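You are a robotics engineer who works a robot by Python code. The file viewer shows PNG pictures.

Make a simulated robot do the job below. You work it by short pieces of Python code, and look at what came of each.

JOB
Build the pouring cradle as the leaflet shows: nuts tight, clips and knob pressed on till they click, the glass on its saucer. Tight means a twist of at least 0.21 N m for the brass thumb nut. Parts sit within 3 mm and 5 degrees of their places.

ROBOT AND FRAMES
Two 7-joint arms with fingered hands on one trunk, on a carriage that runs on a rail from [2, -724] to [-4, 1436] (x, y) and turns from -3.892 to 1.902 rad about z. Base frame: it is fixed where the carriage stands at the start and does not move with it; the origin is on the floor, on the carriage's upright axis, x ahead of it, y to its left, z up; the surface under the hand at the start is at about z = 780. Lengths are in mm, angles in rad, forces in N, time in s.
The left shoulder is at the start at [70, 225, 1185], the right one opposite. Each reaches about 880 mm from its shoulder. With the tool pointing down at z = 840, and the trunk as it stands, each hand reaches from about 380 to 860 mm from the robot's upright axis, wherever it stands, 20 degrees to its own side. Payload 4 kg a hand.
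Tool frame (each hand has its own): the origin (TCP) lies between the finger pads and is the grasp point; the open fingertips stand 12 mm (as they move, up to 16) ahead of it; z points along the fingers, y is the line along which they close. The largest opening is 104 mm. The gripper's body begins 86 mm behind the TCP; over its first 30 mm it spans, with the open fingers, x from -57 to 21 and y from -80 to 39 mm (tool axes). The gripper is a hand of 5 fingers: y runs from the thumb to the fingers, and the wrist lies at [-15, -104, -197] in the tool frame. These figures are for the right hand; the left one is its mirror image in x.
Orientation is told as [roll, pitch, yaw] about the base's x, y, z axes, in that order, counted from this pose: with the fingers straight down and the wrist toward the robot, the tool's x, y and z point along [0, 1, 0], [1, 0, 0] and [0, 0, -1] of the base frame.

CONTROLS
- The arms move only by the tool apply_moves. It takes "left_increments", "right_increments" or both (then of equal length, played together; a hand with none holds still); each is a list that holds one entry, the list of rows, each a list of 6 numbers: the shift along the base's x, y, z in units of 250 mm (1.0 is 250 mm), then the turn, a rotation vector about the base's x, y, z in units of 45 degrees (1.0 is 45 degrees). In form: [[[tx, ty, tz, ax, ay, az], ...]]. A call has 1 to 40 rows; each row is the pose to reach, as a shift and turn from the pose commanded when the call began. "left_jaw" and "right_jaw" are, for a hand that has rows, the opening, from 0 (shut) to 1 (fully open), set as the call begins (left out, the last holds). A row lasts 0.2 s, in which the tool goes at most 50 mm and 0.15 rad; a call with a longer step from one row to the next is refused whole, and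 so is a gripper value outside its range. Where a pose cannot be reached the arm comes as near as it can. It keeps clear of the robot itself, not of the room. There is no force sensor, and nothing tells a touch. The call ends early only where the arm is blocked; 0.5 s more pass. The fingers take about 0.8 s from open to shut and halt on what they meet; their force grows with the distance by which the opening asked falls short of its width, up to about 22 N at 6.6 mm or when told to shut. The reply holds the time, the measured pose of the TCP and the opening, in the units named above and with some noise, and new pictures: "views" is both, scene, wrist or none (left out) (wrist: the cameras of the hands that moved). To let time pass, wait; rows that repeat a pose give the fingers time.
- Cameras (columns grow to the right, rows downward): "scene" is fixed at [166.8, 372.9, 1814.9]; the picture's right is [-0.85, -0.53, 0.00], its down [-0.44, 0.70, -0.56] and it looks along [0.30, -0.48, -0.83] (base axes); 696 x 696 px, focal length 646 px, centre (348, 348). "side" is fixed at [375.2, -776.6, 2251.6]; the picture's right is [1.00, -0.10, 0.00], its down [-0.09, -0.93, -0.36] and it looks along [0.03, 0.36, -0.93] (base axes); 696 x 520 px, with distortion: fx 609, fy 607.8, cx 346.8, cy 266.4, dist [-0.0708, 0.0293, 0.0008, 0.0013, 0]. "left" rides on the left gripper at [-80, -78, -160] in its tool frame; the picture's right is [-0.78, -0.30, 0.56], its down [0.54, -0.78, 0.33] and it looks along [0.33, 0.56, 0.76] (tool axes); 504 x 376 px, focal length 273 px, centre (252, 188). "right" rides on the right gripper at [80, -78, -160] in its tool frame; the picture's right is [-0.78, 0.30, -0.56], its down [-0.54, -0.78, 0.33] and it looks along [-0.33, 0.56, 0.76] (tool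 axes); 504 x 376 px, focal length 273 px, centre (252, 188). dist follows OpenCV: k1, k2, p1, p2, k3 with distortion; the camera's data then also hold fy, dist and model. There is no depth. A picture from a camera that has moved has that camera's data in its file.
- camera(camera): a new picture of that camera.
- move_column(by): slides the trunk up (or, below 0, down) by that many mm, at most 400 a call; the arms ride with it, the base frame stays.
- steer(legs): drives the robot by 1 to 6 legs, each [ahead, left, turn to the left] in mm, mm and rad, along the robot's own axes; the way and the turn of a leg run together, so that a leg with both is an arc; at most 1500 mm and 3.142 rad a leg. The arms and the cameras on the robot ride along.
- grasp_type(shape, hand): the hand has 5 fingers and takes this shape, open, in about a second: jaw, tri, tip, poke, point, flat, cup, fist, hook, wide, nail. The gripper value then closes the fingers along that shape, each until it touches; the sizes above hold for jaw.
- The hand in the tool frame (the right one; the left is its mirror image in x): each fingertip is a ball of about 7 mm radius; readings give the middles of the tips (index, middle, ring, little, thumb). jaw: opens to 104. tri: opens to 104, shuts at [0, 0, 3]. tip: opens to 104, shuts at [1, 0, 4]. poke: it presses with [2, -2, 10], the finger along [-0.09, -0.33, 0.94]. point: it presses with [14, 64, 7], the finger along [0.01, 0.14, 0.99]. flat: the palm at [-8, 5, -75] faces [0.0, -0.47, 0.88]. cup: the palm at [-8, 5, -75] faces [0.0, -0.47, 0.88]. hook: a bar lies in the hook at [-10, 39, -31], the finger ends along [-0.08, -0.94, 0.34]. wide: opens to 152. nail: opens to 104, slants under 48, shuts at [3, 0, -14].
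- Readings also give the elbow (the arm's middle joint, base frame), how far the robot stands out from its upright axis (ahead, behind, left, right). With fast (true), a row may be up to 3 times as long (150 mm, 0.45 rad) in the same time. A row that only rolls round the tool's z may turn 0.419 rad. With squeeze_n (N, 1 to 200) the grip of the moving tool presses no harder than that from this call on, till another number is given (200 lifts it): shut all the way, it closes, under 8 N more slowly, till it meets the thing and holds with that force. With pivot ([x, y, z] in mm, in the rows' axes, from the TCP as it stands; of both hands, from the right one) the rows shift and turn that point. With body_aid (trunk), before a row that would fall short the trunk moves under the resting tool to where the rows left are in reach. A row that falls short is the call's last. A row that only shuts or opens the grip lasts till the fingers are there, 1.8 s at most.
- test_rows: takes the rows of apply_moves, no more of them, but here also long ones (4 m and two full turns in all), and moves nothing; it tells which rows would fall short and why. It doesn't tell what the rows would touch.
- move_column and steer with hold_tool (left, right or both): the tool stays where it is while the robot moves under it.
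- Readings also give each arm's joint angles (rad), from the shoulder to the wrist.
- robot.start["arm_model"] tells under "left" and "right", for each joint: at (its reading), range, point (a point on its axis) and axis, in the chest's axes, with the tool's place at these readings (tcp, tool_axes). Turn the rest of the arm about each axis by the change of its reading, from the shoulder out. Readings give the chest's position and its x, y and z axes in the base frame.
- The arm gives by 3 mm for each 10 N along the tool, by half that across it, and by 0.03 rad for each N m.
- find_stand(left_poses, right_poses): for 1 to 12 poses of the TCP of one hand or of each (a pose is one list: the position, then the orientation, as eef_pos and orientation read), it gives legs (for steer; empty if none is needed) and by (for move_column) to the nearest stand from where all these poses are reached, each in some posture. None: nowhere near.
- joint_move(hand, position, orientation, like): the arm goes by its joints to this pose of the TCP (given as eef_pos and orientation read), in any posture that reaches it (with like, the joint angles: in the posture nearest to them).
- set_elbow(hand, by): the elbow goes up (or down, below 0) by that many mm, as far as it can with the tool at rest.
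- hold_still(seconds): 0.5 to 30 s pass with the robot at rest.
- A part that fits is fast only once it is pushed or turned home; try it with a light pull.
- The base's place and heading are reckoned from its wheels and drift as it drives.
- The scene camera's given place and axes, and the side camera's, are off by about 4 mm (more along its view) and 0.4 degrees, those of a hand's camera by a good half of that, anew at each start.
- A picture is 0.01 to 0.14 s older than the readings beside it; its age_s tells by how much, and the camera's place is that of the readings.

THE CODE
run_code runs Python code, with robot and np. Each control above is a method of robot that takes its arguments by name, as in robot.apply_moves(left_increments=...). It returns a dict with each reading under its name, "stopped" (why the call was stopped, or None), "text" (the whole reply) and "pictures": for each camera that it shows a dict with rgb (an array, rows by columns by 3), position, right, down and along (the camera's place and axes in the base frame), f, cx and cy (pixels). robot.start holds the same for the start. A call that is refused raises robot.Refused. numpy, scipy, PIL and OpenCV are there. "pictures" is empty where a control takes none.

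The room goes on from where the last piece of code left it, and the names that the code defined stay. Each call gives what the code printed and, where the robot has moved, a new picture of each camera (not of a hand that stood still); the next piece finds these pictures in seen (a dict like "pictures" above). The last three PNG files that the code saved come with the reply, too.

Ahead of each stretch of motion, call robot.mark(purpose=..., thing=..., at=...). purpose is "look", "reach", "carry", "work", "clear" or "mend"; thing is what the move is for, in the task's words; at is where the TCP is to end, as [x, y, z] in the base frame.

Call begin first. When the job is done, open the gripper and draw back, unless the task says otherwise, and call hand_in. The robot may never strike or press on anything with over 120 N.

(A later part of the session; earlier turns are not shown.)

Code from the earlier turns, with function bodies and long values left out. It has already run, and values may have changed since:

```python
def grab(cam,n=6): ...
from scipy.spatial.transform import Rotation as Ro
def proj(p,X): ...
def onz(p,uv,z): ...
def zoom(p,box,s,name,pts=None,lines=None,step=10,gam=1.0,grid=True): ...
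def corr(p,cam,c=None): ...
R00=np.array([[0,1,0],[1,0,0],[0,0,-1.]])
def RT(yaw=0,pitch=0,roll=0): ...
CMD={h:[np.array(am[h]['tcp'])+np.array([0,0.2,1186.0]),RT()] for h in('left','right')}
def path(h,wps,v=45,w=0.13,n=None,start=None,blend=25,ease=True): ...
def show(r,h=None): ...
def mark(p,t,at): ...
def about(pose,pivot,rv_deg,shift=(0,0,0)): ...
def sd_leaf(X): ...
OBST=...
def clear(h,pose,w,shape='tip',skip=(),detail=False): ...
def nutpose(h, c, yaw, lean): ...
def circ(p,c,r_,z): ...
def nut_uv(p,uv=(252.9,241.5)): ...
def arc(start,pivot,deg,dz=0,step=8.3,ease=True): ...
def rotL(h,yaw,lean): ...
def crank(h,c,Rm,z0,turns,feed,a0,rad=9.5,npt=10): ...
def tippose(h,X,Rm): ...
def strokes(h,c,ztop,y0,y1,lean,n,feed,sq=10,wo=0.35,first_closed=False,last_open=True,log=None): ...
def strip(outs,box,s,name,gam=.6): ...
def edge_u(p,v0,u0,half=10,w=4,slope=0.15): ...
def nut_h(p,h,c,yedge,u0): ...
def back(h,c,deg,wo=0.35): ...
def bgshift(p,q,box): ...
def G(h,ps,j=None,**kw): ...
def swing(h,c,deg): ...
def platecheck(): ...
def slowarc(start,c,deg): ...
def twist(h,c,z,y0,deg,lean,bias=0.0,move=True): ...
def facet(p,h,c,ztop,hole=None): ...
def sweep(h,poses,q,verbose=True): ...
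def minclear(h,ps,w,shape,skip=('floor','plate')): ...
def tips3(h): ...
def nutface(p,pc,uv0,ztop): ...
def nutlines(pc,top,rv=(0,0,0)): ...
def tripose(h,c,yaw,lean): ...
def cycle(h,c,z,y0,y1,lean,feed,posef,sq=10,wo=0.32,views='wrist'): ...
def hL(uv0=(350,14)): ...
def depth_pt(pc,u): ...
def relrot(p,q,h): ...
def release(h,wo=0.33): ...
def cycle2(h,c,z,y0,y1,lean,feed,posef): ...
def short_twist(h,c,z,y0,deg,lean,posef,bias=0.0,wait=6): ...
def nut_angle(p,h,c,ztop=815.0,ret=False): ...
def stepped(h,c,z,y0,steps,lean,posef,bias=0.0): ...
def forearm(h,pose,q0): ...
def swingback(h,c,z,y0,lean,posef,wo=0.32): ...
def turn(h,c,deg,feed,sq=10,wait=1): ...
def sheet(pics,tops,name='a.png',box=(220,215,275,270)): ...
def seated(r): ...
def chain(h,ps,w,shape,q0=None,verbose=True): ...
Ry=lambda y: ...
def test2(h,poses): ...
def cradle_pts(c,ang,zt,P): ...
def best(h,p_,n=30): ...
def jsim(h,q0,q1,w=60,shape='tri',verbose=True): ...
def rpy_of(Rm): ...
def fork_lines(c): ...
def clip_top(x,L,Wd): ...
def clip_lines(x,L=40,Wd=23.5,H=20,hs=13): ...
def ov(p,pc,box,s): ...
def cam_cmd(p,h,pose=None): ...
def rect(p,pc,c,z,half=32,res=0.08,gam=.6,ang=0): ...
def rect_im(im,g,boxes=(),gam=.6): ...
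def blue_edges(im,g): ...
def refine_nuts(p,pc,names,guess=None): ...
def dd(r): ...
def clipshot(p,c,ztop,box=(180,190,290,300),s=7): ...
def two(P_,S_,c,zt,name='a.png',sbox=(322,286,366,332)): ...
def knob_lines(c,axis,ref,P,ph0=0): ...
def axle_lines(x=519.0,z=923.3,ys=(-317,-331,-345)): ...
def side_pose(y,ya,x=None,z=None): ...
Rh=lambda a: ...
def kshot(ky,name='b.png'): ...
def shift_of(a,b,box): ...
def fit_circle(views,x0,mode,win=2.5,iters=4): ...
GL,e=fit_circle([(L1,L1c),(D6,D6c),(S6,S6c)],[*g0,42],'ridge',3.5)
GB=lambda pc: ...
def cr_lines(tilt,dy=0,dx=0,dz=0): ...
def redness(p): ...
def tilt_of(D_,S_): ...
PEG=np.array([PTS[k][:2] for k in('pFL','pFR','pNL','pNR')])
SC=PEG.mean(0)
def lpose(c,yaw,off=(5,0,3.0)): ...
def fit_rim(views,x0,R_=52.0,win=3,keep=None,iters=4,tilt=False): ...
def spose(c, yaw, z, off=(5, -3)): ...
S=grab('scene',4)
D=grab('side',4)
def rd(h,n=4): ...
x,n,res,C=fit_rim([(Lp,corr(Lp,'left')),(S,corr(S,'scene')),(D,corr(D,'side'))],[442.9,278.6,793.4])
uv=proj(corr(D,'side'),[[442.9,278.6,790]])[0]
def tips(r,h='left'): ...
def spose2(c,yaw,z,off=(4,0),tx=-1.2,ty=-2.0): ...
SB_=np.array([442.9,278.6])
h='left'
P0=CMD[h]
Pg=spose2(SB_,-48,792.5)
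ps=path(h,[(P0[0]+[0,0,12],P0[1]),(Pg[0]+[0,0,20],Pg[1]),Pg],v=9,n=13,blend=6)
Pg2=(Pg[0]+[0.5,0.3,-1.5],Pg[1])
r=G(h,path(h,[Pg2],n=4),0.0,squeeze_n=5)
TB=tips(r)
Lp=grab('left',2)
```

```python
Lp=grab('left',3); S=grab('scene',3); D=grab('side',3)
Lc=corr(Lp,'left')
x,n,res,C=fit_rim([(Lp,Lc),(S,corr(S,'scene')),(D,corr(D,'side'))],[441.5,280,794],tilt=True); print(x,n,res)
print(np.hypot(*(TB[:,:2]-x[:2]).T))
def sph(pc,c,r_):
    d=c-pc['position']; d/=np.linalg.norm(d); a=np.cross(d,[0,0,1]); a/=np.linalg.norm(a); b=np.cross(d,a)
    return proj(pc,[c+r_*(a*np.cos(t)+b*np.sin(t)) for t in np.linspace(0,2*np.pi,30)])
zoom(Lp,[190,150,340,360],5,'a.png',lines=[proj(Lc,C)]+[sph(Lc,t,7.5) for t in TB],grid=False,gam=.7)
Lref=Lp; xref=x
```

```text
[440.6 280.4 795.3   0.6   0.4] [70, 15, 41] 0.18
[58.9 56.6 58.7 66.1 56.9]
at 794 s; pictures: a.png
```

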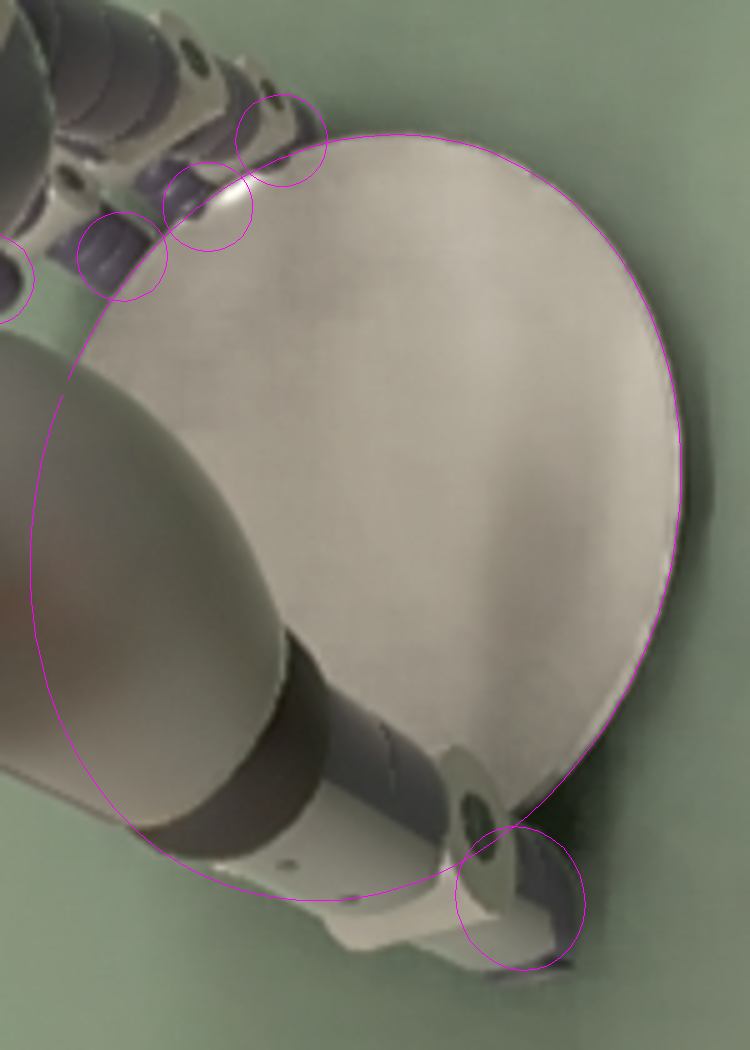

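```python
P0=CMD[h]
mark('carry','saucer',P0[0]+[0,0,16])
r=G(h,[(P0[0]+[0,0,z],P0[1]) for z in (3,9,16)])
TB=tips(r)
Lp=grab('left',2); Lc=corr(Lp,'left')
zoom(Lp,[190,150,340,360],5,'a.png',lines=[proj(corr(Lref,'left'),C)],grid=False,gam=.7)
```

```text
t 795.5 stopped None chest [0.4, 0.3, 1178.8]
left [439.9 275.1 806.6] d [-0.5 -1.1 -0.4] drot [0.1 0.1 0.1] w 100.4 q [-0.012, 0.527, 0.12, 2.004, -2.124, 1.48, 2.522]
tool [[-5.7, 53.9, 4.4], [11.3, 53.1, 4.7], [28.0, 48.8, 0.2], [42.9, 50.7, -16.2], [-0.5, -59.8, 1.1]]
base [[471.8, 231.2, 803.4], [483.8, 243.1, 802.5], [493.4, 257.7, 806.3], [505.9, 266.9, 822.2], [399.4, 319.0, 804.4]]
at 796 s; pictures: scene, left, side, a.png
```

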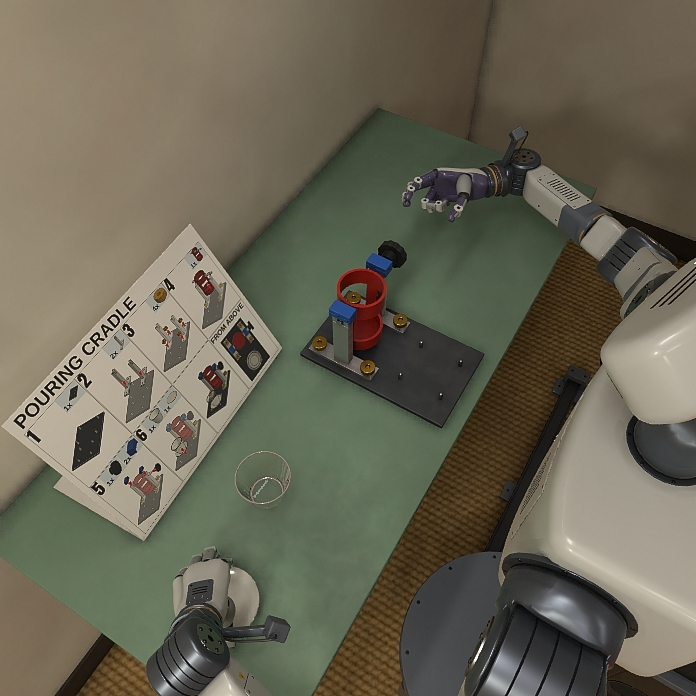

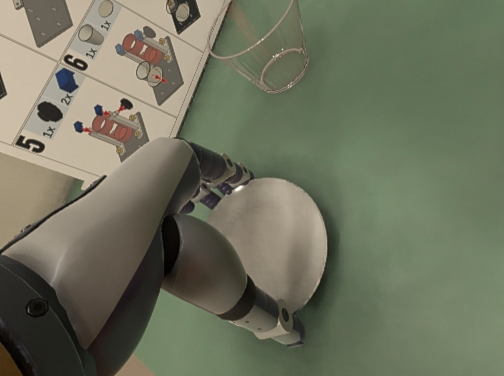

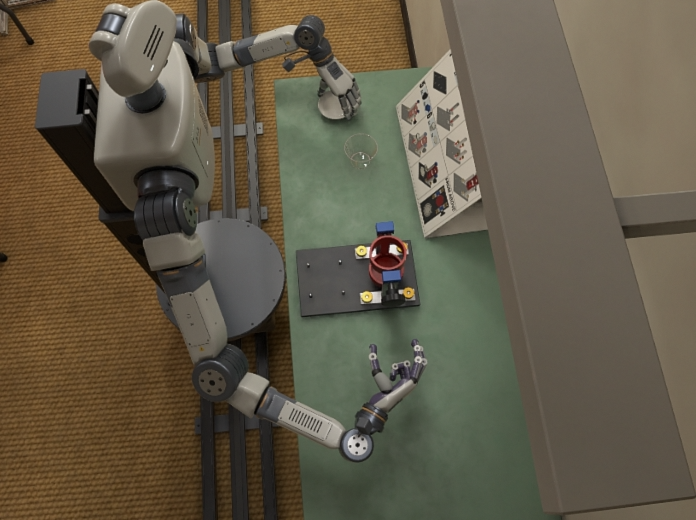

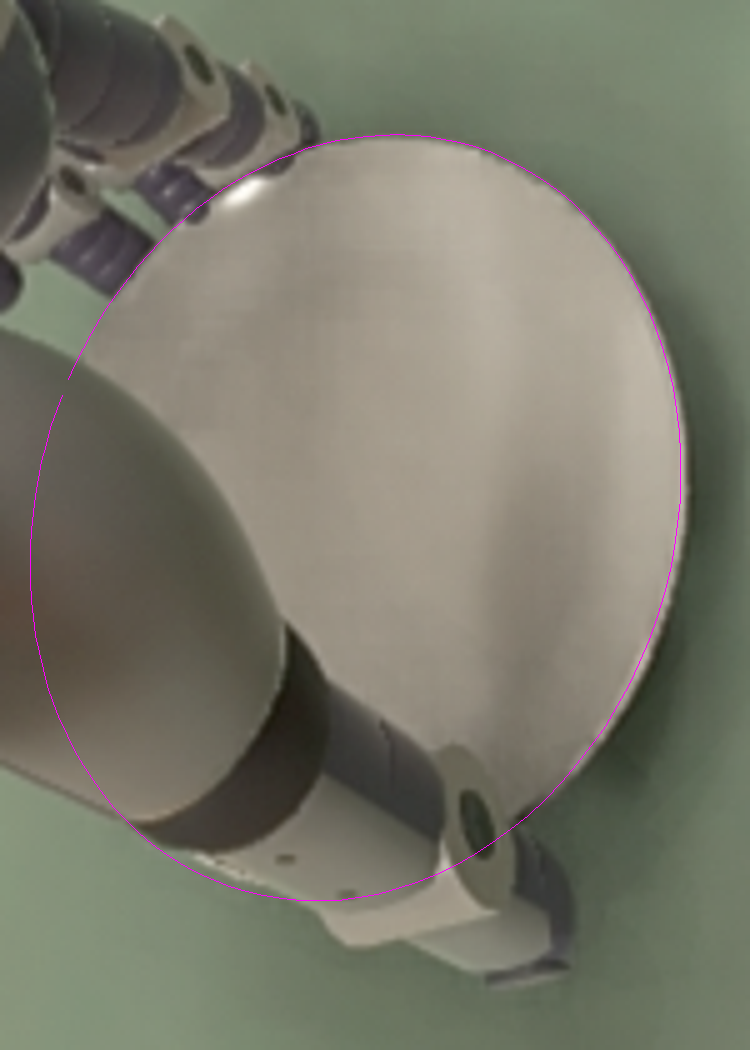

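```python
Lp=grab('left',3); S=grab('scene',3); D=grab('side',3); Lc=corr(Lp,'left')
x,n,res,C=fit_rim([(Lp,Lc),(S,corr(S,'scene')),(D,corr(D,'side'))],[441.2,280.4,809.5],tilt=True); print(x,n,res)
x1,n,res,C1=fit_rim([(Lp,Lc)],[441.2,280.4,809.5],tilt=True); print(x1,n,res)
pm=np.array(r['left_eef_pos']); Rm=CMD[h][1]
print('in tool',Rm.T@(x[:3]-pm))
print(OBST); print(PEG,SC)
```

```text
[441.8 280.9 808.3   0.2  -0.9] [67, 39, 45] 0.15
[442.4 280.5 806.9  -0.   -1.4] [67] 0.12
in tool [ 5.2 -3.  -2. ]
{'postL': <function <lambda> at 0x7f18f3188040>, 'postR': <function <lambda> at 0x7f18f318bce0>, 'leaf': <function sd_leaf at 0x7f18f31d40e0>, 'glass': <function <lambda> at 0x7f18f318be20>, 'floor': <function <lambda> at 0x7f18f3188ea0>, 'plate': <function <lambda> at 0x7f18f31d59e0>, 'pFL': <function <lambda>.<locals>.<lambda> at 0x7f18f31d4d60>, 'pFR': <function <lambda>.<locals>.<lambda> at 0x7f18f31d4680>, 'pNL': <function <lambda>.<locals>.<lambda> at 0x7f18f31d54e0>, 'pNR': <function <lambda>.<locals>.<lambda> at 0x7f18f31d5440>, 'wall': <function <lambda> at 0x7f18f31d79c0>, 'cradle': <function <lambda> at 0x7f18f2edf7e0>}
[[ 409.7 -202. ]
 [ 409.8 -283.9]
 [ 327.7 -202.2]
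 [ 327.9 -284.2]] [ 368.8 -243.1]
at 796 s; pictures: none, as the robot has not moved
```

```python
OFF=np.array([5.4,-2.8,-1.5])
Rg=CMD[h][1].copy()
def RZ(d): return Ro.from_euler('z',d,degrees=True).as_matrix()
def sc_pose(c,yaw,z):
    Rm=RZ(yaw+48)@Ro.from_euler('y',0.8,degrees=True).as_matrix()@Rg
    p=np.r_[c,0]-Rm@OFF; p[2]=z; return p,Rm
wp=[(CMD[h][0]+[-6,0,22],Rg),sc_pose([378,225],-75,840),sc_pose([366,120],-92,840),sc_pose([367,-150],-98,838),sc_pose(SC,-98,832)]
ps=path(h,wp,v=28,w=.09,blend=22)
print(len(ps)); print(test2(h,ps+[sc_pose(SC,-98,803)]))
for q in ps: print(q[0].round(), clear(h,q,104,'jaw',skip=('floor','plate')), round(np.hypot(*((q[0]+q[1]@OFF)[:2]-GL[:2]))-96,1))
```

```text
25
every row is in reach
left fingertips at the last pose, as now bent (base frame): [[350.0, -298.0, 799.0], [367.0, -299.0, 799.0], [383.0, -299.0, 802.0], [400.0, -301.0, 817.0], [371.0, -186.0, 801.0]]
[439. 276. 814.] (np.float64(78.7), 'glass', [-9.0, 53.0, -35.0]) 91.8
[432. 273. 826.] (np.float64(74.2), 'glass', [-8.0, 57.0, -20.0]) 90.5
[421. 264. 831.] (np.float64(66.9), 'glass', [-7.0, 58.0, -15.0]) 85.7
[409. 253. 834.] (np.float64(62.3), 'glass', [-7.0, 58.0, -15.0]) 80.7
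[398. 243. 836.] (np.float64(57.5), 'glass', [28.0, 58.0, -15.0]) 76.9
[386. 233. 838.] (np.float64(49.6), 'glass', [43.0, 60.0, -16.0]) 74.4
[376. 219. 839.] (np.float64(41.7), 'glass', [43.0, 60.0, -16.0]) 70.3
[370. 197. 840.] (np.float64(30.8), 'glass', [43.0, 60.0, -16.0]) 58.5
[367. 169. 840.] (np.float64(26.1), 'glass', [44.0, 54.0, -30.0]) 45.1
[363. 142. 840.] (np.float64(29.2), 'glass', [45.0, 48.0, -48.0]) 36.5
[361. 114. 840.] (np.float64(36.7), 'glass', [45.0, 39.0, -58.0]) 32.6
[361.  86. 840.] (np.float64(45.0), 'glass', [46.0, 30.0, -68.0]) 32.8
[361.  59. 840.] (np.float64(53.6), 'glass', [47.0, 20.0, -78.0]) 38.4
[361.  31. 839.] (np.float64(61.0), 'glass', [46.0, 10.0, -86.0]) 49.1
[361.   3. 839.] (np.float64(69.4), 'glass', [42.0, -8.0, -98.0]) 64.0
[361. -24. 839.] (np.float64(77.7), 'glass', [39.0, -22.0, -108.0]) 82.0
[361. -52. 839.] (np.float64(84.5), 'pFL', [27.0, 60.0, 3.0]) 102.2
[361. -80. 839.] (np.float64(60.3), 'pFL', [27.0, 60.0, 3.0]) 124.1
[ 361. -107.  838.] (np.float64(39.5), 'pNL', [-6.0, 60.0, 3.0]) 147.2
[ 361. -135.  838.] (np.float64(25.9), 'pNL', [-6.0, 60.0, 3.0]) 171.1
[ 361. -163.  837.] (np.float64(28.2), 'pNL', [-6.0, 60.0, 3.0]) 195.6
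[ 362. -190.  836.] (np.float64(37.2), 'pNR', [-6.0, 60.0, 3.0]) 220.5
[ 362. -218.  834.] (np.float64(22.5), 'pNR', [-6.0, 60.0, 3.0]) 245.8
[ 363. -238.  832.] (np.float64(22.6), 'pNR', [-6.0, 60.0, 3.0]) 264.9
[ 363. -245.  832.] (np.float64(25.1), 'pNR', [-6.0, 60.0, 3.0]) 271.2
at 796 s; pictures: scene, side
```

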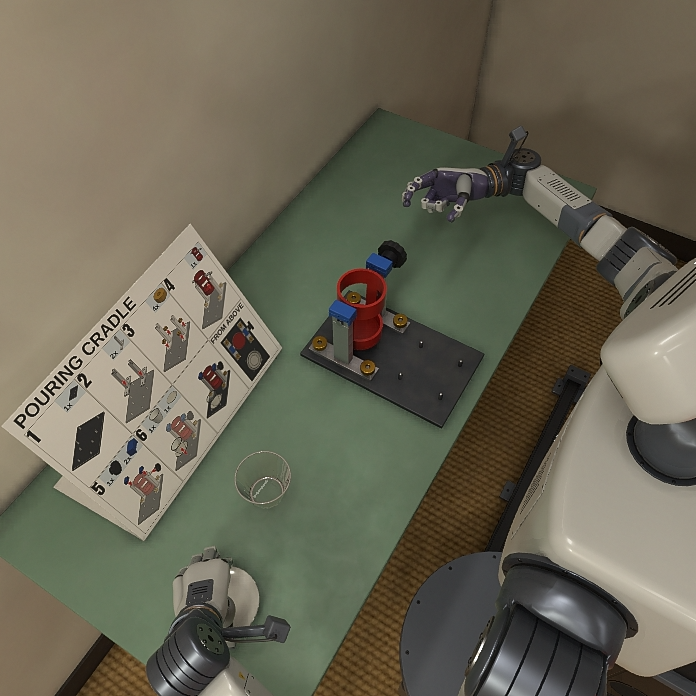

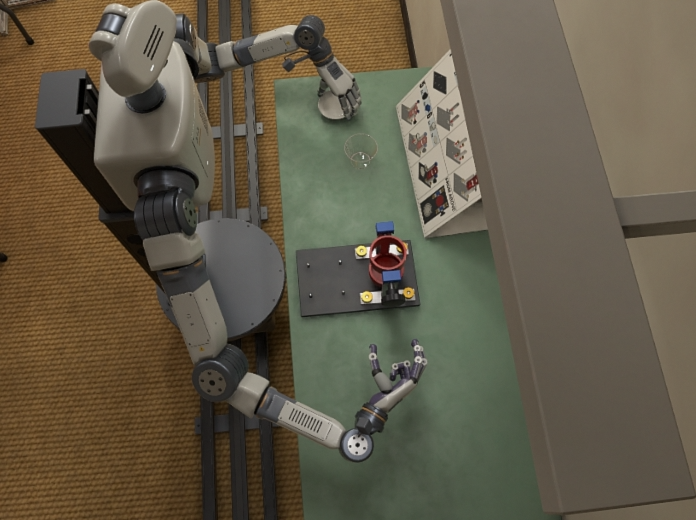

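```python
La=grab('left',3); xa,_,_,Ca=fit_rim([(La,corr(La,'left'))],x1[:3],tilt=True)
r2=robot.hold_still(seconds=2.0); TB2=tips(r2)
Lb=grab('left',3); Lb2=dict(La); Lb2['f32']=Lb['f32']; xb,_,_,Cb=fit_rim([(Lb2,corr(Lb2,'left'))],x1[:3],tilt=True)
dpx=np.abs(proj(corr(La,'left'),Ca)-proj(corr(La,'left'),Cb)).max()
print(xa,xb,'px',dpx)
if dpx<0.5:
    mark('carry','saucer',ps[-1][0])
    r=G(h,ps); TB=tips(r)
```

```text
tool [[-5.7, 53.9, 4.4], [11.3, 53.1, 4.7], [28.0, 48.8, 0.2], [42.9, 50.7, -16.2], [-0.5, -59.8, 1.1]]
base [[471.7, 231.3, 803.1], [483.7, 243.2, 802.2], [493.3, 257.8, 806.0], [505.8, 267.0, 821.9], [399.3, 319.1, 804.1]]
[442.4 280.5 806.9  -0.   -1.4] [442.7 280.6 806.6   1.3  -2.7] px 1.3976696167125056
at 798 s; pictures: scene, side
```

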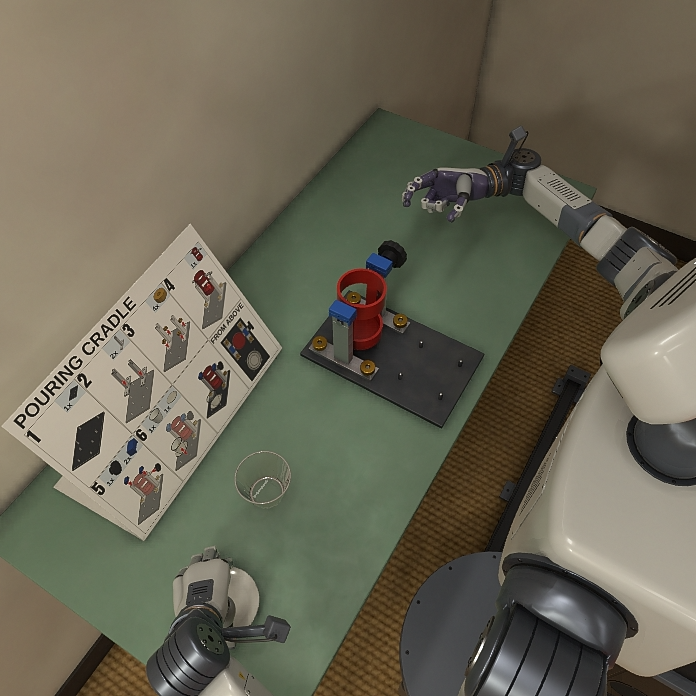

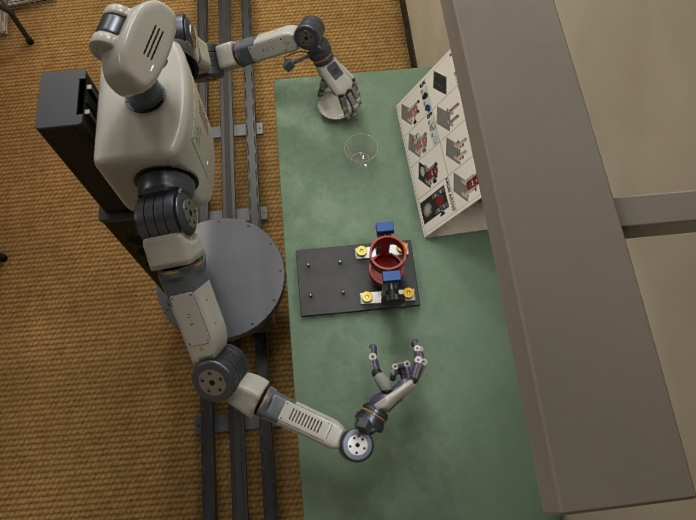

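```python
ps=path(h,wp,v=35,w=.11,blend=24); print(len(ps))
mark('carry','saucer',ps[-1][0])
r=G(h,ps); TB=tips(r)
```

```text
21
t 802.1 stopped None chest [0.3, 0.2, 1179.0]
left [ 363.1 -244.1  831.3] d [ 0.1  1.  -0.7] drot [ 0.1 -0.1  0.3] w 99.8 q [0.799, -0.148, -1.199, 1.461, -2.152, 1.257, 2.775]
tool [[-5.7, 53.9, 4.4], [11.1, 52.1, 3.7], [28.2, 48.6, 1.2], [42.9, 50.7, -16.2], [-0.5, -59.8, 1.1]]
base [[350.0, -296.8, 827.6], [367.0, -297.2, 827.6], [384.5, -296.0, 829.3], [399.5, -300.0, 846.1], [370.6, -184.8, 829.7]]
at 802 s; pictures: scene, left, side
```

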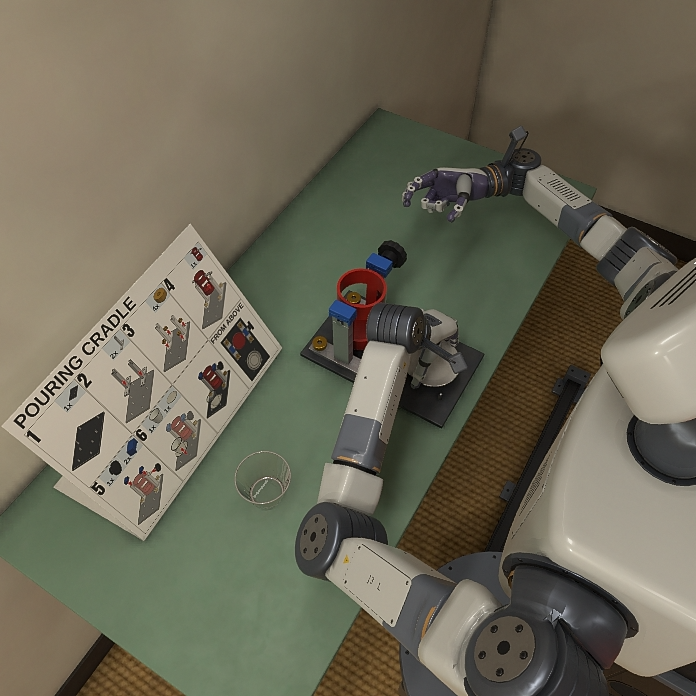

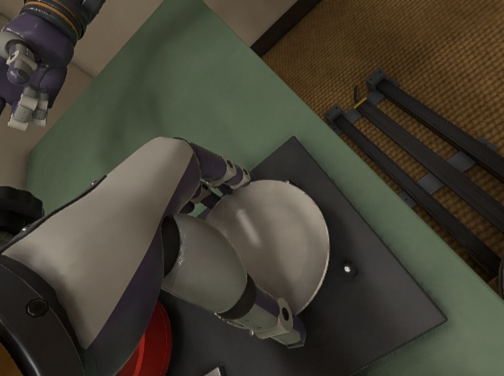

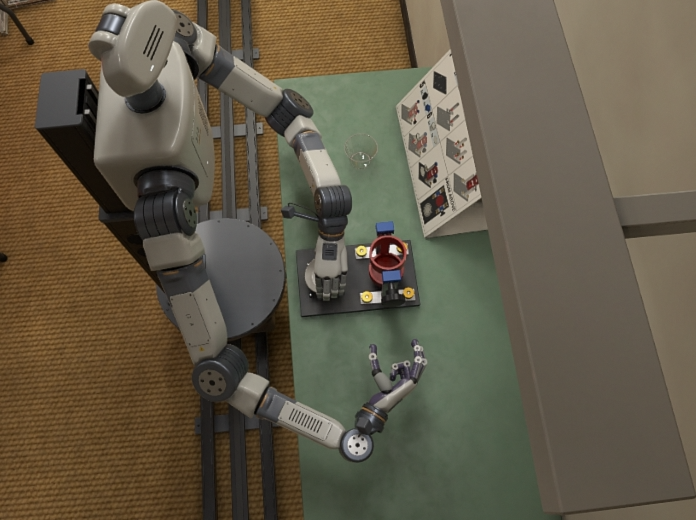

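```python
Lp=grab('left',2); S=grab('scene',2); D=grab('side',2); Lc=corr(Lp,'left')
x1,n,res,C1=fit_rim([(Lp,Lc)],[368.8,-242.5,832],tilt=True); print(x1,n,res)
x,n,res,C=fit_rim([(Lp,Lc),(S,corr(S,'scene')),(D,corr(D,'side'))],x1[:3],tilt=True); print(x,n,res)
pl=[proj(Lc,[[*p_,792.7],[*p_,808.4]]) for p_ in PEG]
zoom(Lp,[190,150,380,360],5,'a.png',lines=[proj(Lc,C1)]+pl,grid=False,gam=.7)
Dc=corr(D,'side'); uv=proj(Dc,[[*SC,810]])[0]
zoom(D,[uv[0]-45,uv[1]-45,uv[0]+45,uv[1]+45],9,'b.png',lines=[proj(Dc,C)]+[proj(Dc,[[*p_,792.7],[*p_,808.4]]) for p_ in PEG],grid=False,gam=.7)
```

```text
[ 369.8 -242.1  832.1   -1.    -5.6] [50] 0.09
[ 369.9 -242.6  831.    -1.4   -5.6] [50, 19, 41] 0.17
at 802 s; pictures: a.png, b.png
```

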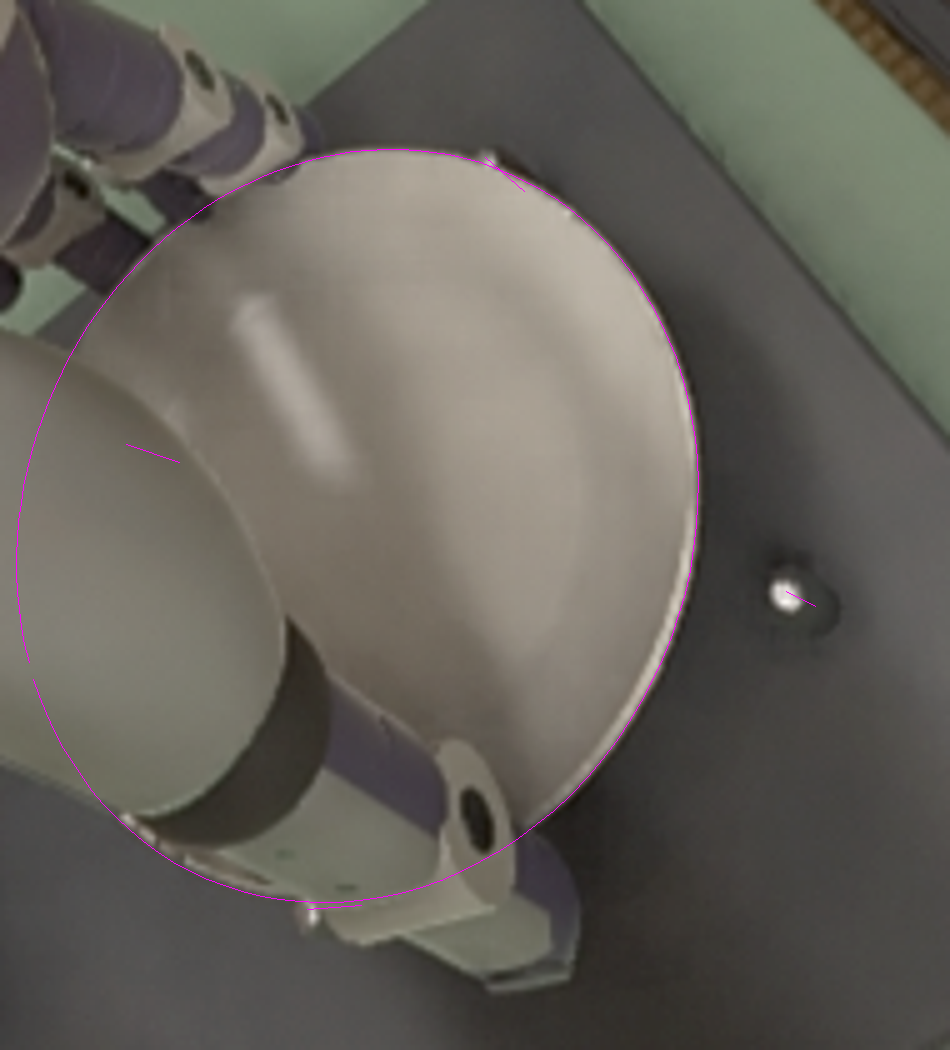

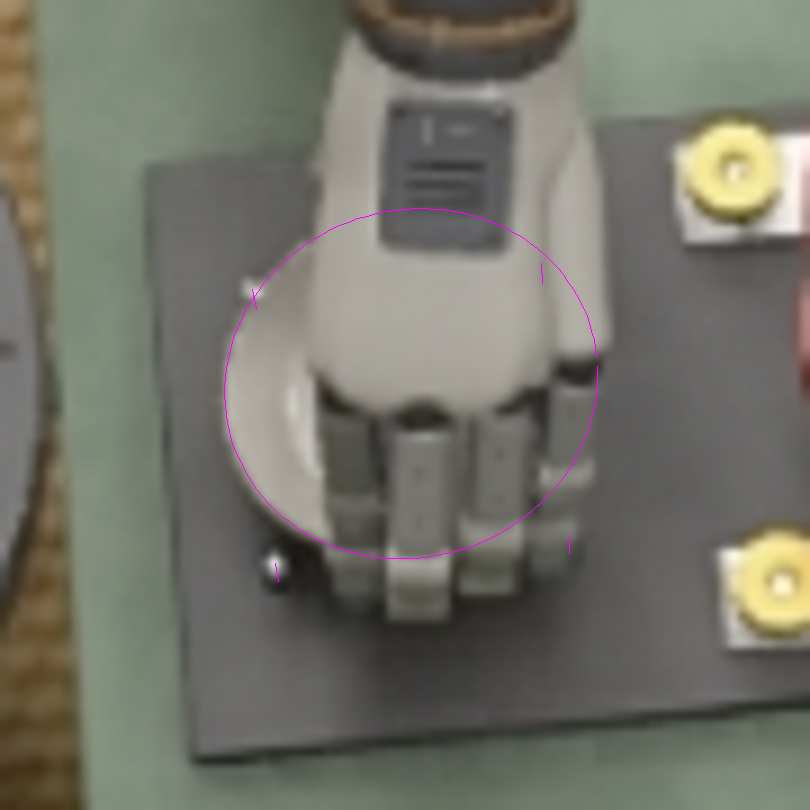

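```python
P0=CMD[h]; c0=np.array([369.9,-242.4,831.5])
Pm=about(P0,c0,[0.6,3.5,0],[-1.1,-0.7,-9]); Pe=about(P0,c0,[0.8,4.5,0],[-1.1,-0.7,-26.8])
mark('carry','saucer',Pe[0])
r=G(h,path(h,[Pm,Pe],v=6,n=8,blend=3)); TB=tips(r)
Lp=grab('left',2); S=grab('scene',2); D=grab('side',2); Lc=corr(Lp,'left')
x,n,res,C=fit_rim([(Lp,Lc),(S,corr(S,'scene')),(D,corr(D,'side'))],[*SC,805.5],tilt=True); print(x,n,res)
pl=[proj(Lc,[[*p_,792.7],[*p_,808.4]]) for p_ in PEG]
zoom(Lp,[190,150,380,360],5,'a.png',lines=[proj(Lc,C)]+pl,grid=False,gam=.7)
```

```text
t 804.2 stopped None chest [-0.0, -0.7, 1178.3]
left [ 361.8 -245.6  806.6] d [-0.1  0.2  0.9] drot [0.2 0.3 0.2] w 99.8 q [0.949, -0.117, -1.401, 1.361, -1.897, 1.066, 2.801]
tool [[-5.7, 53.9, 4.4], [9.6, 52.3, 3.9], [28.2, 48.6, 1.2], [42.9, 50.7, -16.2], [-0.5, -59.8, 1.1]]
base [[348.4, -298.2, 803.3], [363.7, -298.7, 801.8], [382.8, -297.5, 802.0], [399.2, -301.8, 817.4], [369.2, -186.3, 805.2]]
[ 366.2 -243.3  806.2   -0.5   -0.4] [53, 38, 42] 0.14
at 804 s; pictures: scene, left, side, a.png
```

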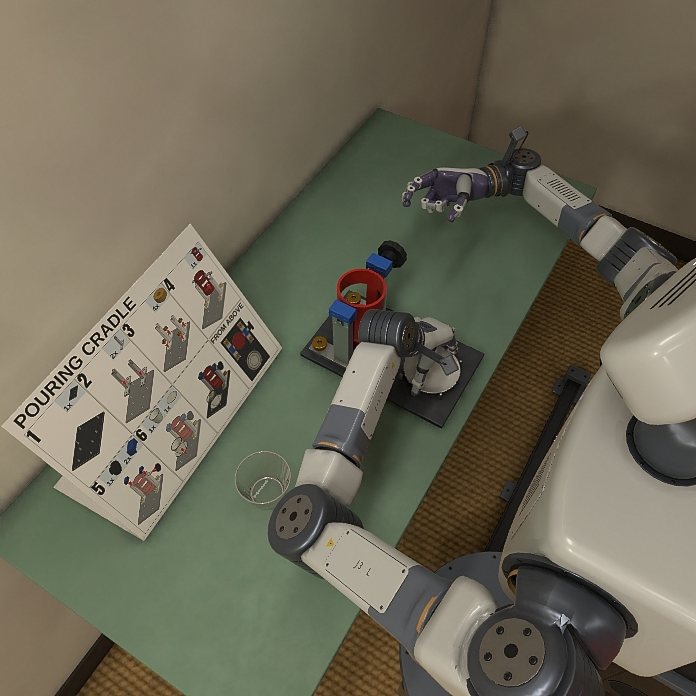

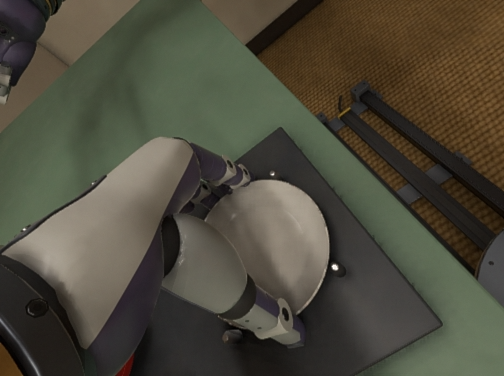

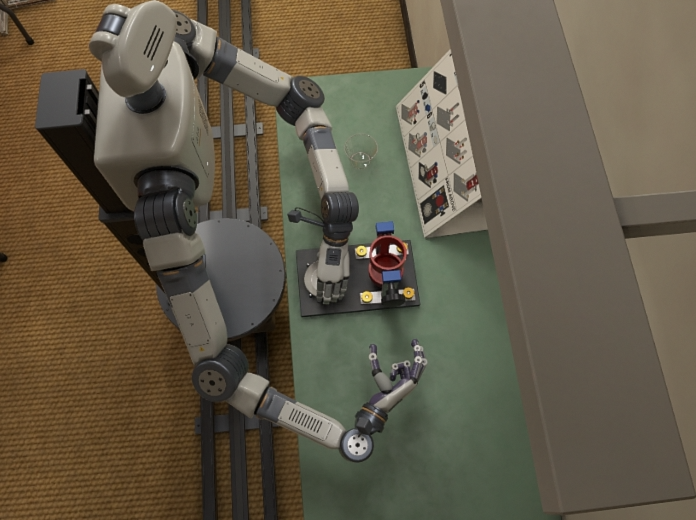

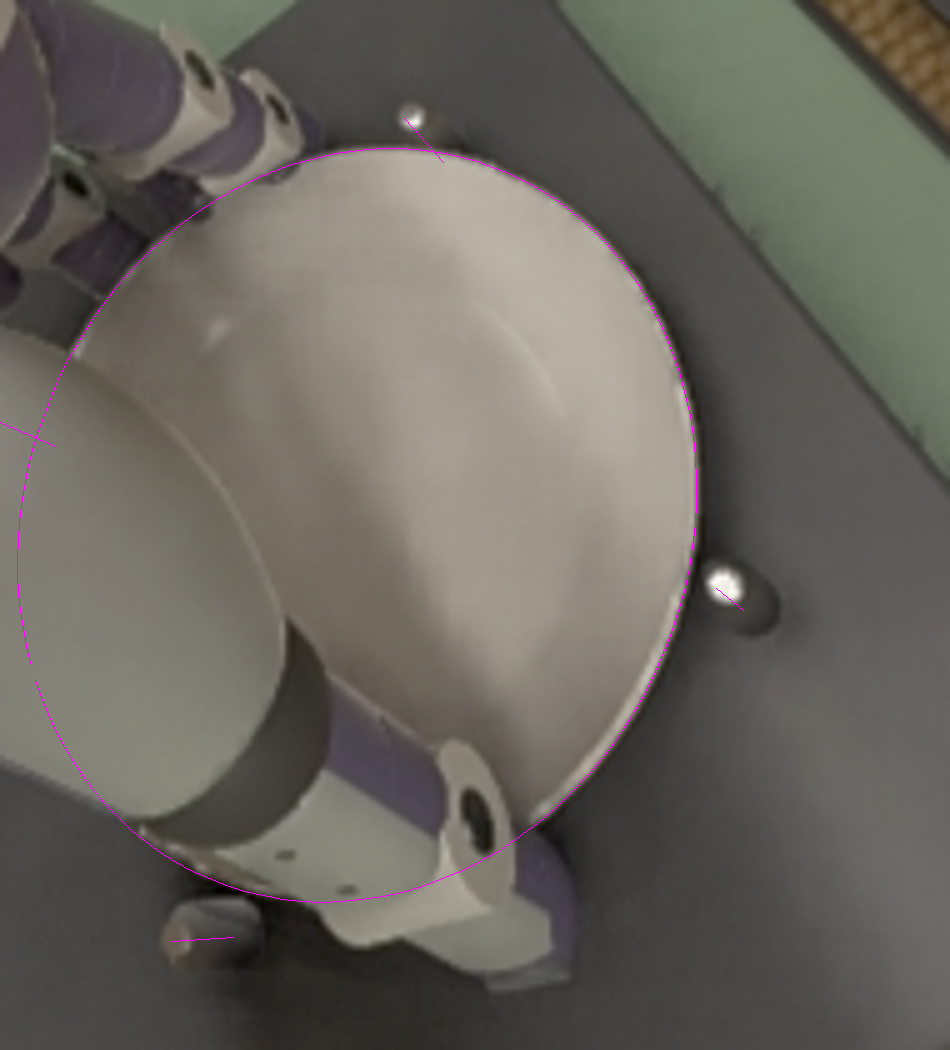

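```python
for z in (807.5,808.4):
    pp=np.array([onz(Lc,(190+u/5,150+v/5),z) for u,v in[(412,117),(725,584),(178,942)]]); print(z,pp[:,:2].round(1).tolist(),(pp[:,:2]-PEG[[3,2,0]]).round(1).tolist(), np.linalg.norm(pp[0]-pp[1]).round(1),np.linalg.norm(pp[2]-pp[1]).round(1))
for V,nm in (([(Lp,Lc)],'wrist'),([(S,corr(S,'scene'))],'scene'),([(D,corr(D,'side'))],'side')):
    print(nm,fit_rim(V,[367,-243,805.5],tilt=False)[:3])
Dc=corr(D,'side'); uv=proj(Dc,[[*SC,810]])[0]
zoom(D,[uv[0]-35,uv[1]-35,uv[0]+35,uv[1]+35],11,'b.png',lines=[circ(Dc,SC,52,805.5)]+[proj(Dc,[[*p_,792.7],[*p_,808.4]]) for p_ in PEG],grid=False,gam=.7)
Sc=corr(S,'scene'); uv=proj(Sc,[[*SC,810]])[0]
zoom(S,[uv[0]-45,uv[1]-45,uv[0]+45,uv[1]+45],9,'c.png',lines=[circ(Sc,SC,52,805.5)]+[proj(Sc,[[*p_,792.7],[*p_,808.4]]) for p_ in PEG],grid=False,gam=.7)
```

```text
807.5 [[326.8, -284.3], [326.7, -202.3], [409.3, -201.7]] [[-1.1, -0.1], [-1.0, -0.2], [-0.4, 0.3]] 82.0 82.6
808.4 [[326.8, -283.6], [326.6, -202.1], [408.8, -201.5]] [[-1.1, 0.6], [-1.1, 0.1], [-0.9, 0.5]] 81.5 82.2
wrist (array([ 366.1, -243.1,  806.2,   -0. ,   -0. ]), [53], np.float64(0.1))
scene (array([ 366.6, -243.5,  805.6,   -0. ,   -0. ]), [37], np.float64(0.15))
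side (array([ 367. , -243.9,  805.5,   -0. ,   -0. ]), [40], np.float64(0.13))
at 804 s; pictures: b.png, c.png
```

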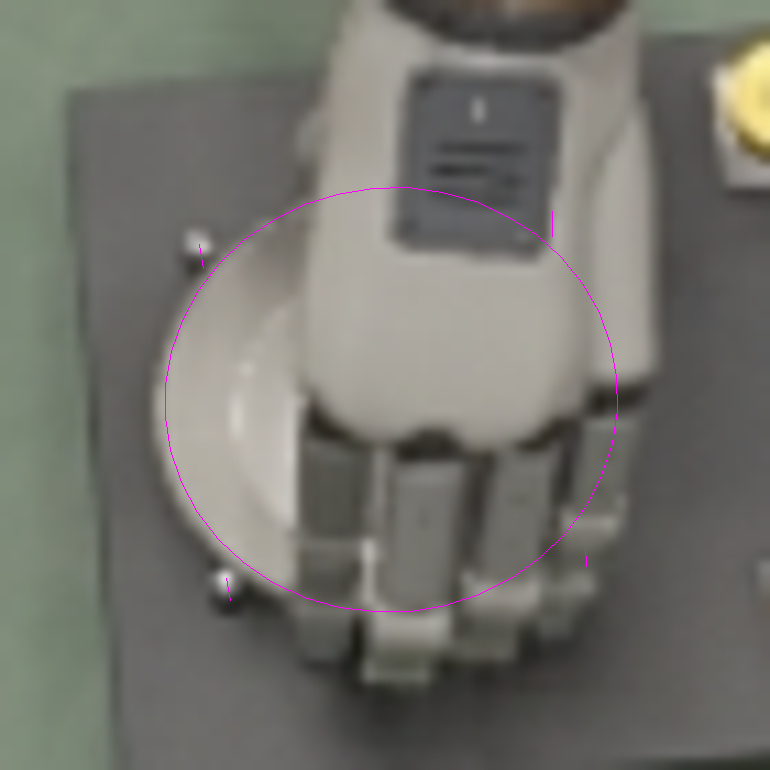

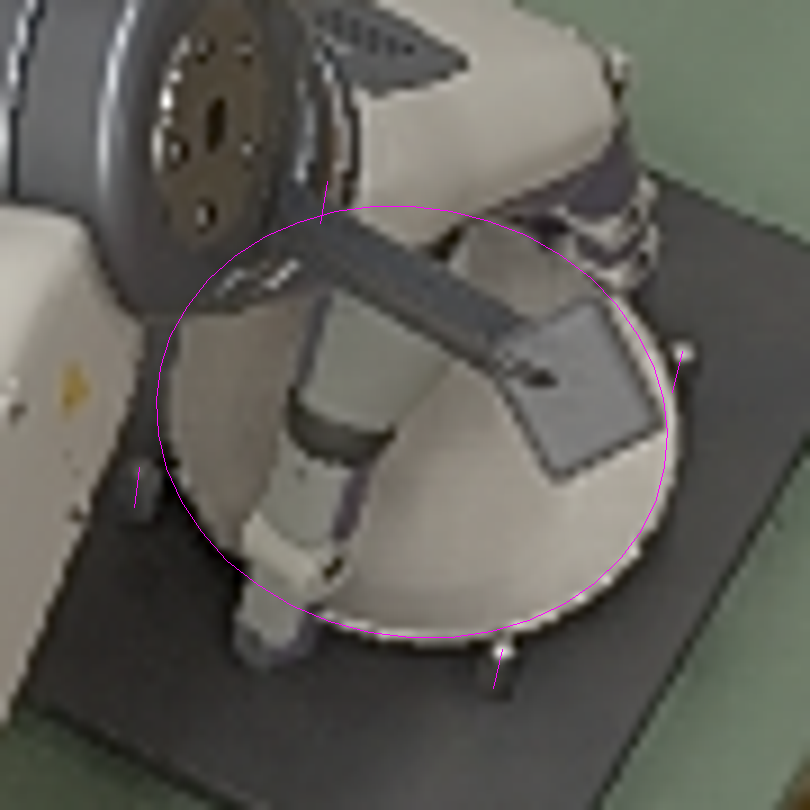

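```python
P0=CMD[h]
Pn=(P0[0]+[2.0,0.3,0.5],P0[1]); mark('carry','saucer',Pn[0])
r=G(h,path(h,[Pn],n=2)); TB=tips(r)
Lp=grab('left',2); S=grab('scene',3); D=grab('side',3); Lc=corr(Lp,'left')
for V,nm in (([(Lp,Lc)],'wrist'),([(S,corr(S,'scene'))],'scene'),([(D,corr(D,'side'))],'side')):
    print(nm,fit_rim(V,[368,-243,805.8],tilt=False)[:3])
x,n,res,C=fit_rim([(Lp,Lc),(S,corr(S,'scene')),(D,corr(D,'side'))],[*SC,805.8],tilt=True); print(x,n,res)
pl=[proj(Lc,[[*p_,792.7],[*p_,808.4]]) for p_ in PEG]
zoom(Lp,[190,150,380,360],5,'a.png',lines=[proj(Lc,C)]+pl,grid=False,gam=.7)
```

```text
t 804.9 stopped None chest [0.0, -0.1, 1178.5]
left [ 364.1 -247.3  806.8] d [ 0.2 -1.8  0.6] drot [0.1 0.2 0.2] w 99.8 q [0.988, -0.112, -1.443, 1.354, -1.854, 1.03, 2.808]
tool [[-6.0, 52.9, 4.3], [10.8, 51.6, 3.4], [28.2, 48.6, 1.2], [42.9, 50.7, -16.2], [-0.5, -59.8, 1.1]]
base [[350.5, -298.9, 803.7], [367.3, -299.8, 802.4], [385.1, -299.2, 802.4], [401.5, -303.5, 817.7], [371.5, -188.0, 805.4]]
wrist (array([ 370.1, -243.4,  806.1,   -0. ,    0. ]), [55], np.float64(0.1))
scene (array([ 369. , -243.3,  805.8,   -0. ,   -0. ]), [33], np.float64(0.08))
side (array([ 369.5, -243.9,  805.8,    0. ,   -0. ]), [45], np.float64(0.13))
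[ 370.1 -243.6  806.2   -0.4   -1. ] [54, 29, 45] 0.19
at 805 s; pictures: scene, side, a.png
```

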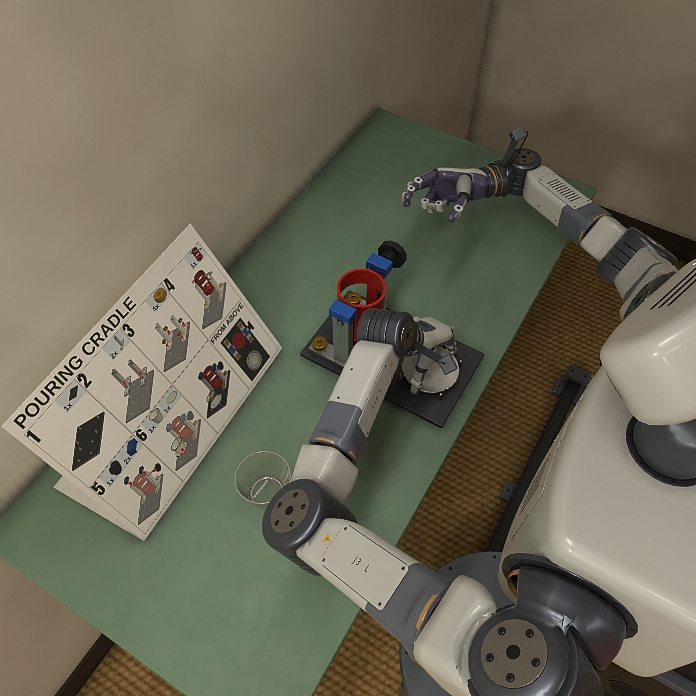

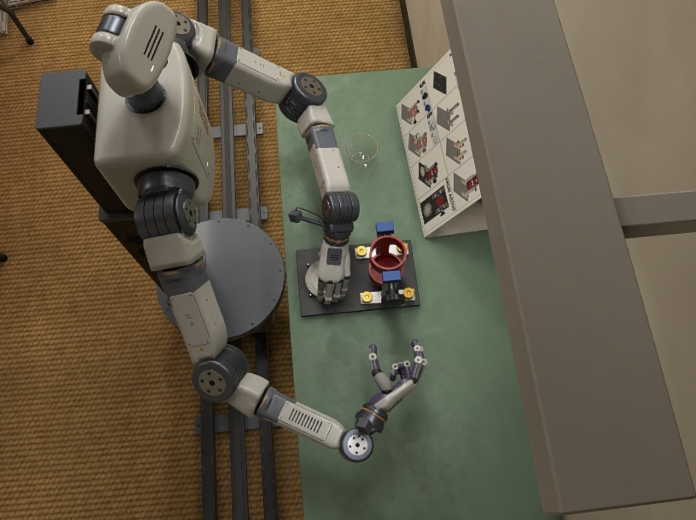

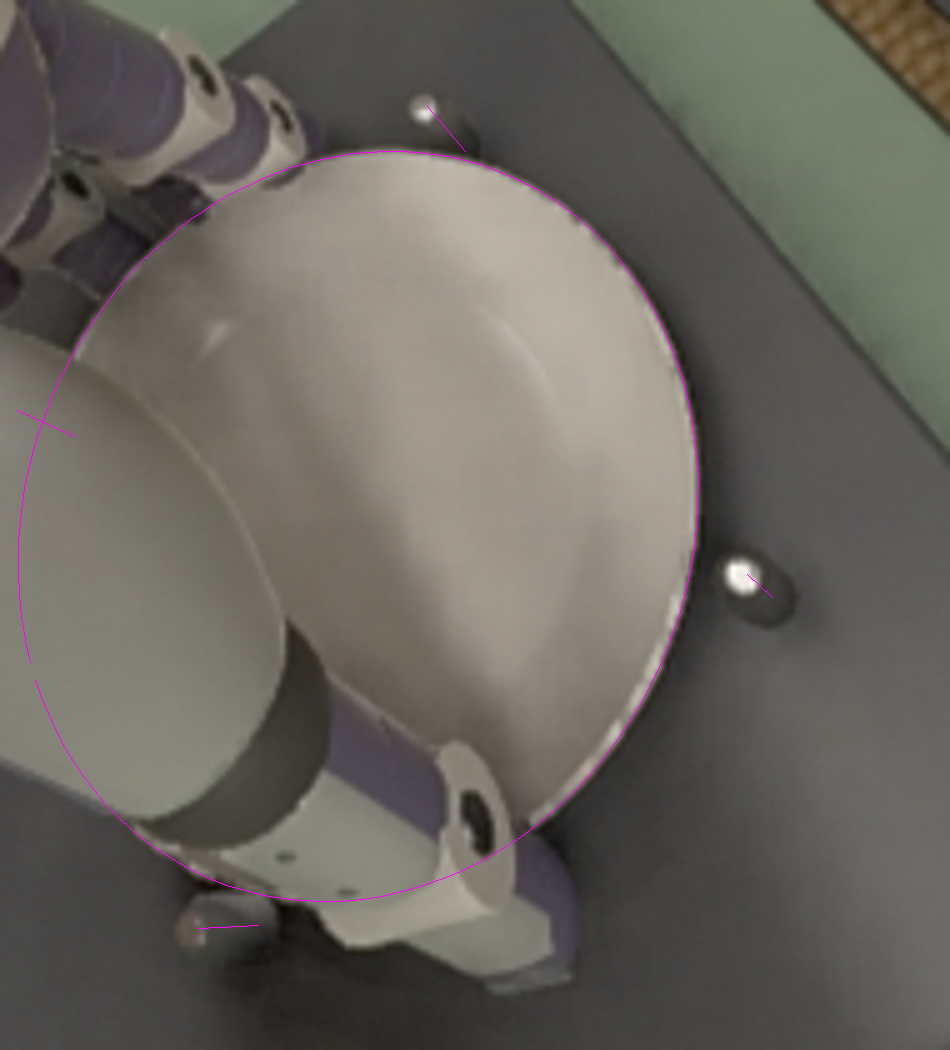

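```python
P0=CMD[h]
GL2=np.array(GL[:2],float); print(GL)
Pa=lpose([*GL2,876],-95,off=(2.0,0,3.3))
mark('clear','saucer',P0[0]+[0,0,28])
rel=[(P0[0]+[0,0,0.3],P0[1]),(P0[0]+[0,0,0.8],P0[1]),(P0[0]+[0,0,2],P0[1])]
ps=path(h,[(P0[0]+[0,0,30],P0[1]),(np.array([378,-150,868.]),RT(-97)),(np.array([420,-10,885.]),RT(-95)),Pa],v=38,blend=20,start=rel[-1])
print(len(ps),minclear(h,ps[2:],116,'jaw'),test2(h,rel+ps+[lpose([*GL2,837],-95,off=(2.0,0,3.3))]))
```

```text
[494.3 102.  850.5  43.3]
13 (np.float64(17.8), 'glass', [-6.0, 66.0, 3.0]) every row is in reach
left fingertips at the last pose, as now bent (base frame): [[482.0, 50.0, 836.0], [499.0, 49.0, 836.0], [516.0, 51.0, 839.0], [531.0, 48.0, 856.0], [498.0, 162.0, 839.0]]
at 805 s; pictures: scene, side
```

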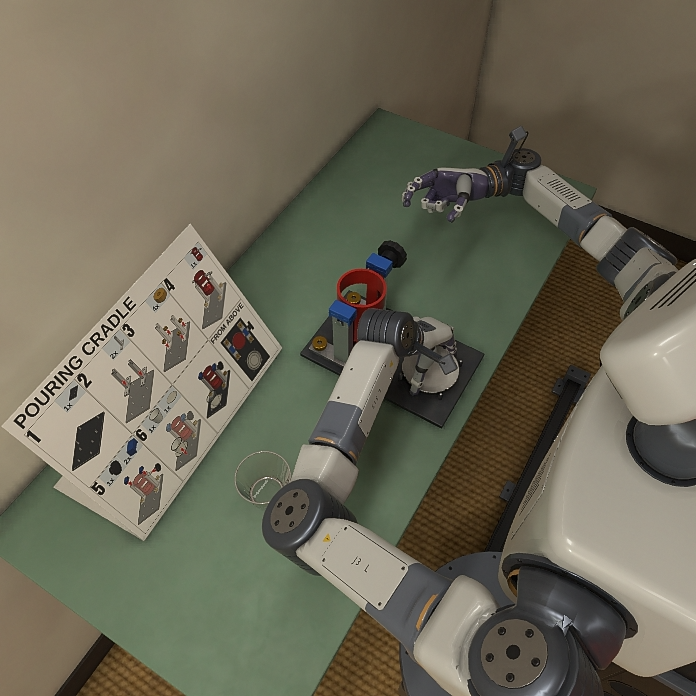

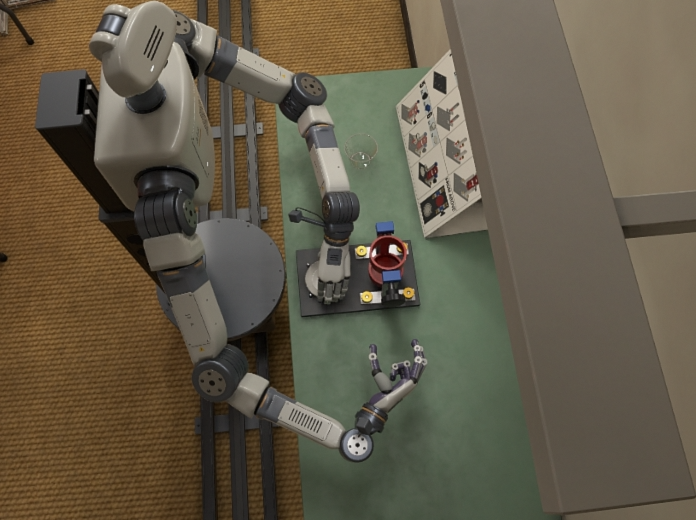

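```python
mark('clear','saucer',P0[0]+[0,0,26])
r=G(h,rel+[(P0[0]+[0,0,z],P0[1]) for z in (7,16,26)],0.77)
if r['left_width']>110:
    Pa=lpose([*GL2,880],-95,off=(2.0,0,3.3))
    mark('reach','glass',Pa[0])
    ps=path(h,[(np.array([376,-170,868.]),RT(-97)),(np.array([420,-10,888.]),RT(-95)),Pa],v=40,blend=22)
    print(minclear(h,ps,116,'jaw'))
    r=G(h,ps)
    r=robot.grasp_type(shape='tri',hand='left'); show(r,'left'); tips(r)
```

```text
t 807.6 stopped None chest [0.8, -2.0, 1180.3]
left [ 364.4 -245.7  831.9] d [ 0.5 -0.2 -0.3] drot [0.2 0.2 0.2] w 114.8 q [1.068, -0.103, -1.473, 1.396, -1.796, 1.018, 2.862]
(np.float64(21.8), 'glass', [-6.0, 66.0, 3.0])
t 810.4 stopped None chest [0.5, -0.9, 1177.7]
left [492.3 101.7 883. ] d [-0.  -0.5 -0.3] drot [-0.2 -0.1 -0.1] w 114.8 q [1.143, 0.771, -1.285, 1.74, -1.407, 1.134, 2.304]
t 811.3 stopped None chest [0.5, -0.9, 1177.7]
left [492.4 101.8 883.3] d [ 0.1 -0.4  0. ] drot [-0.1 -0.1  0. ] w 102.9 q [1.145, 0.771, -1.285, 1.74, -1.408, 1.134, 2.306]
tool [[-9.0, 55.9, 3.9], [8.5, 60.4, 4.1], [25.1, -6.9, -51.3], [37.6, -9.0, -55.9], [-0.4, -60.1, 2.8]]
base [[478.6, 46.9, 879.5], [495.6, 40.9, 879.3], [517.9, 106.6, 934.6], [530.5, 107.6, 939.3], [497.2, 161.7, 880.4]]
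at 811 s; pictures: scene, left, side
```

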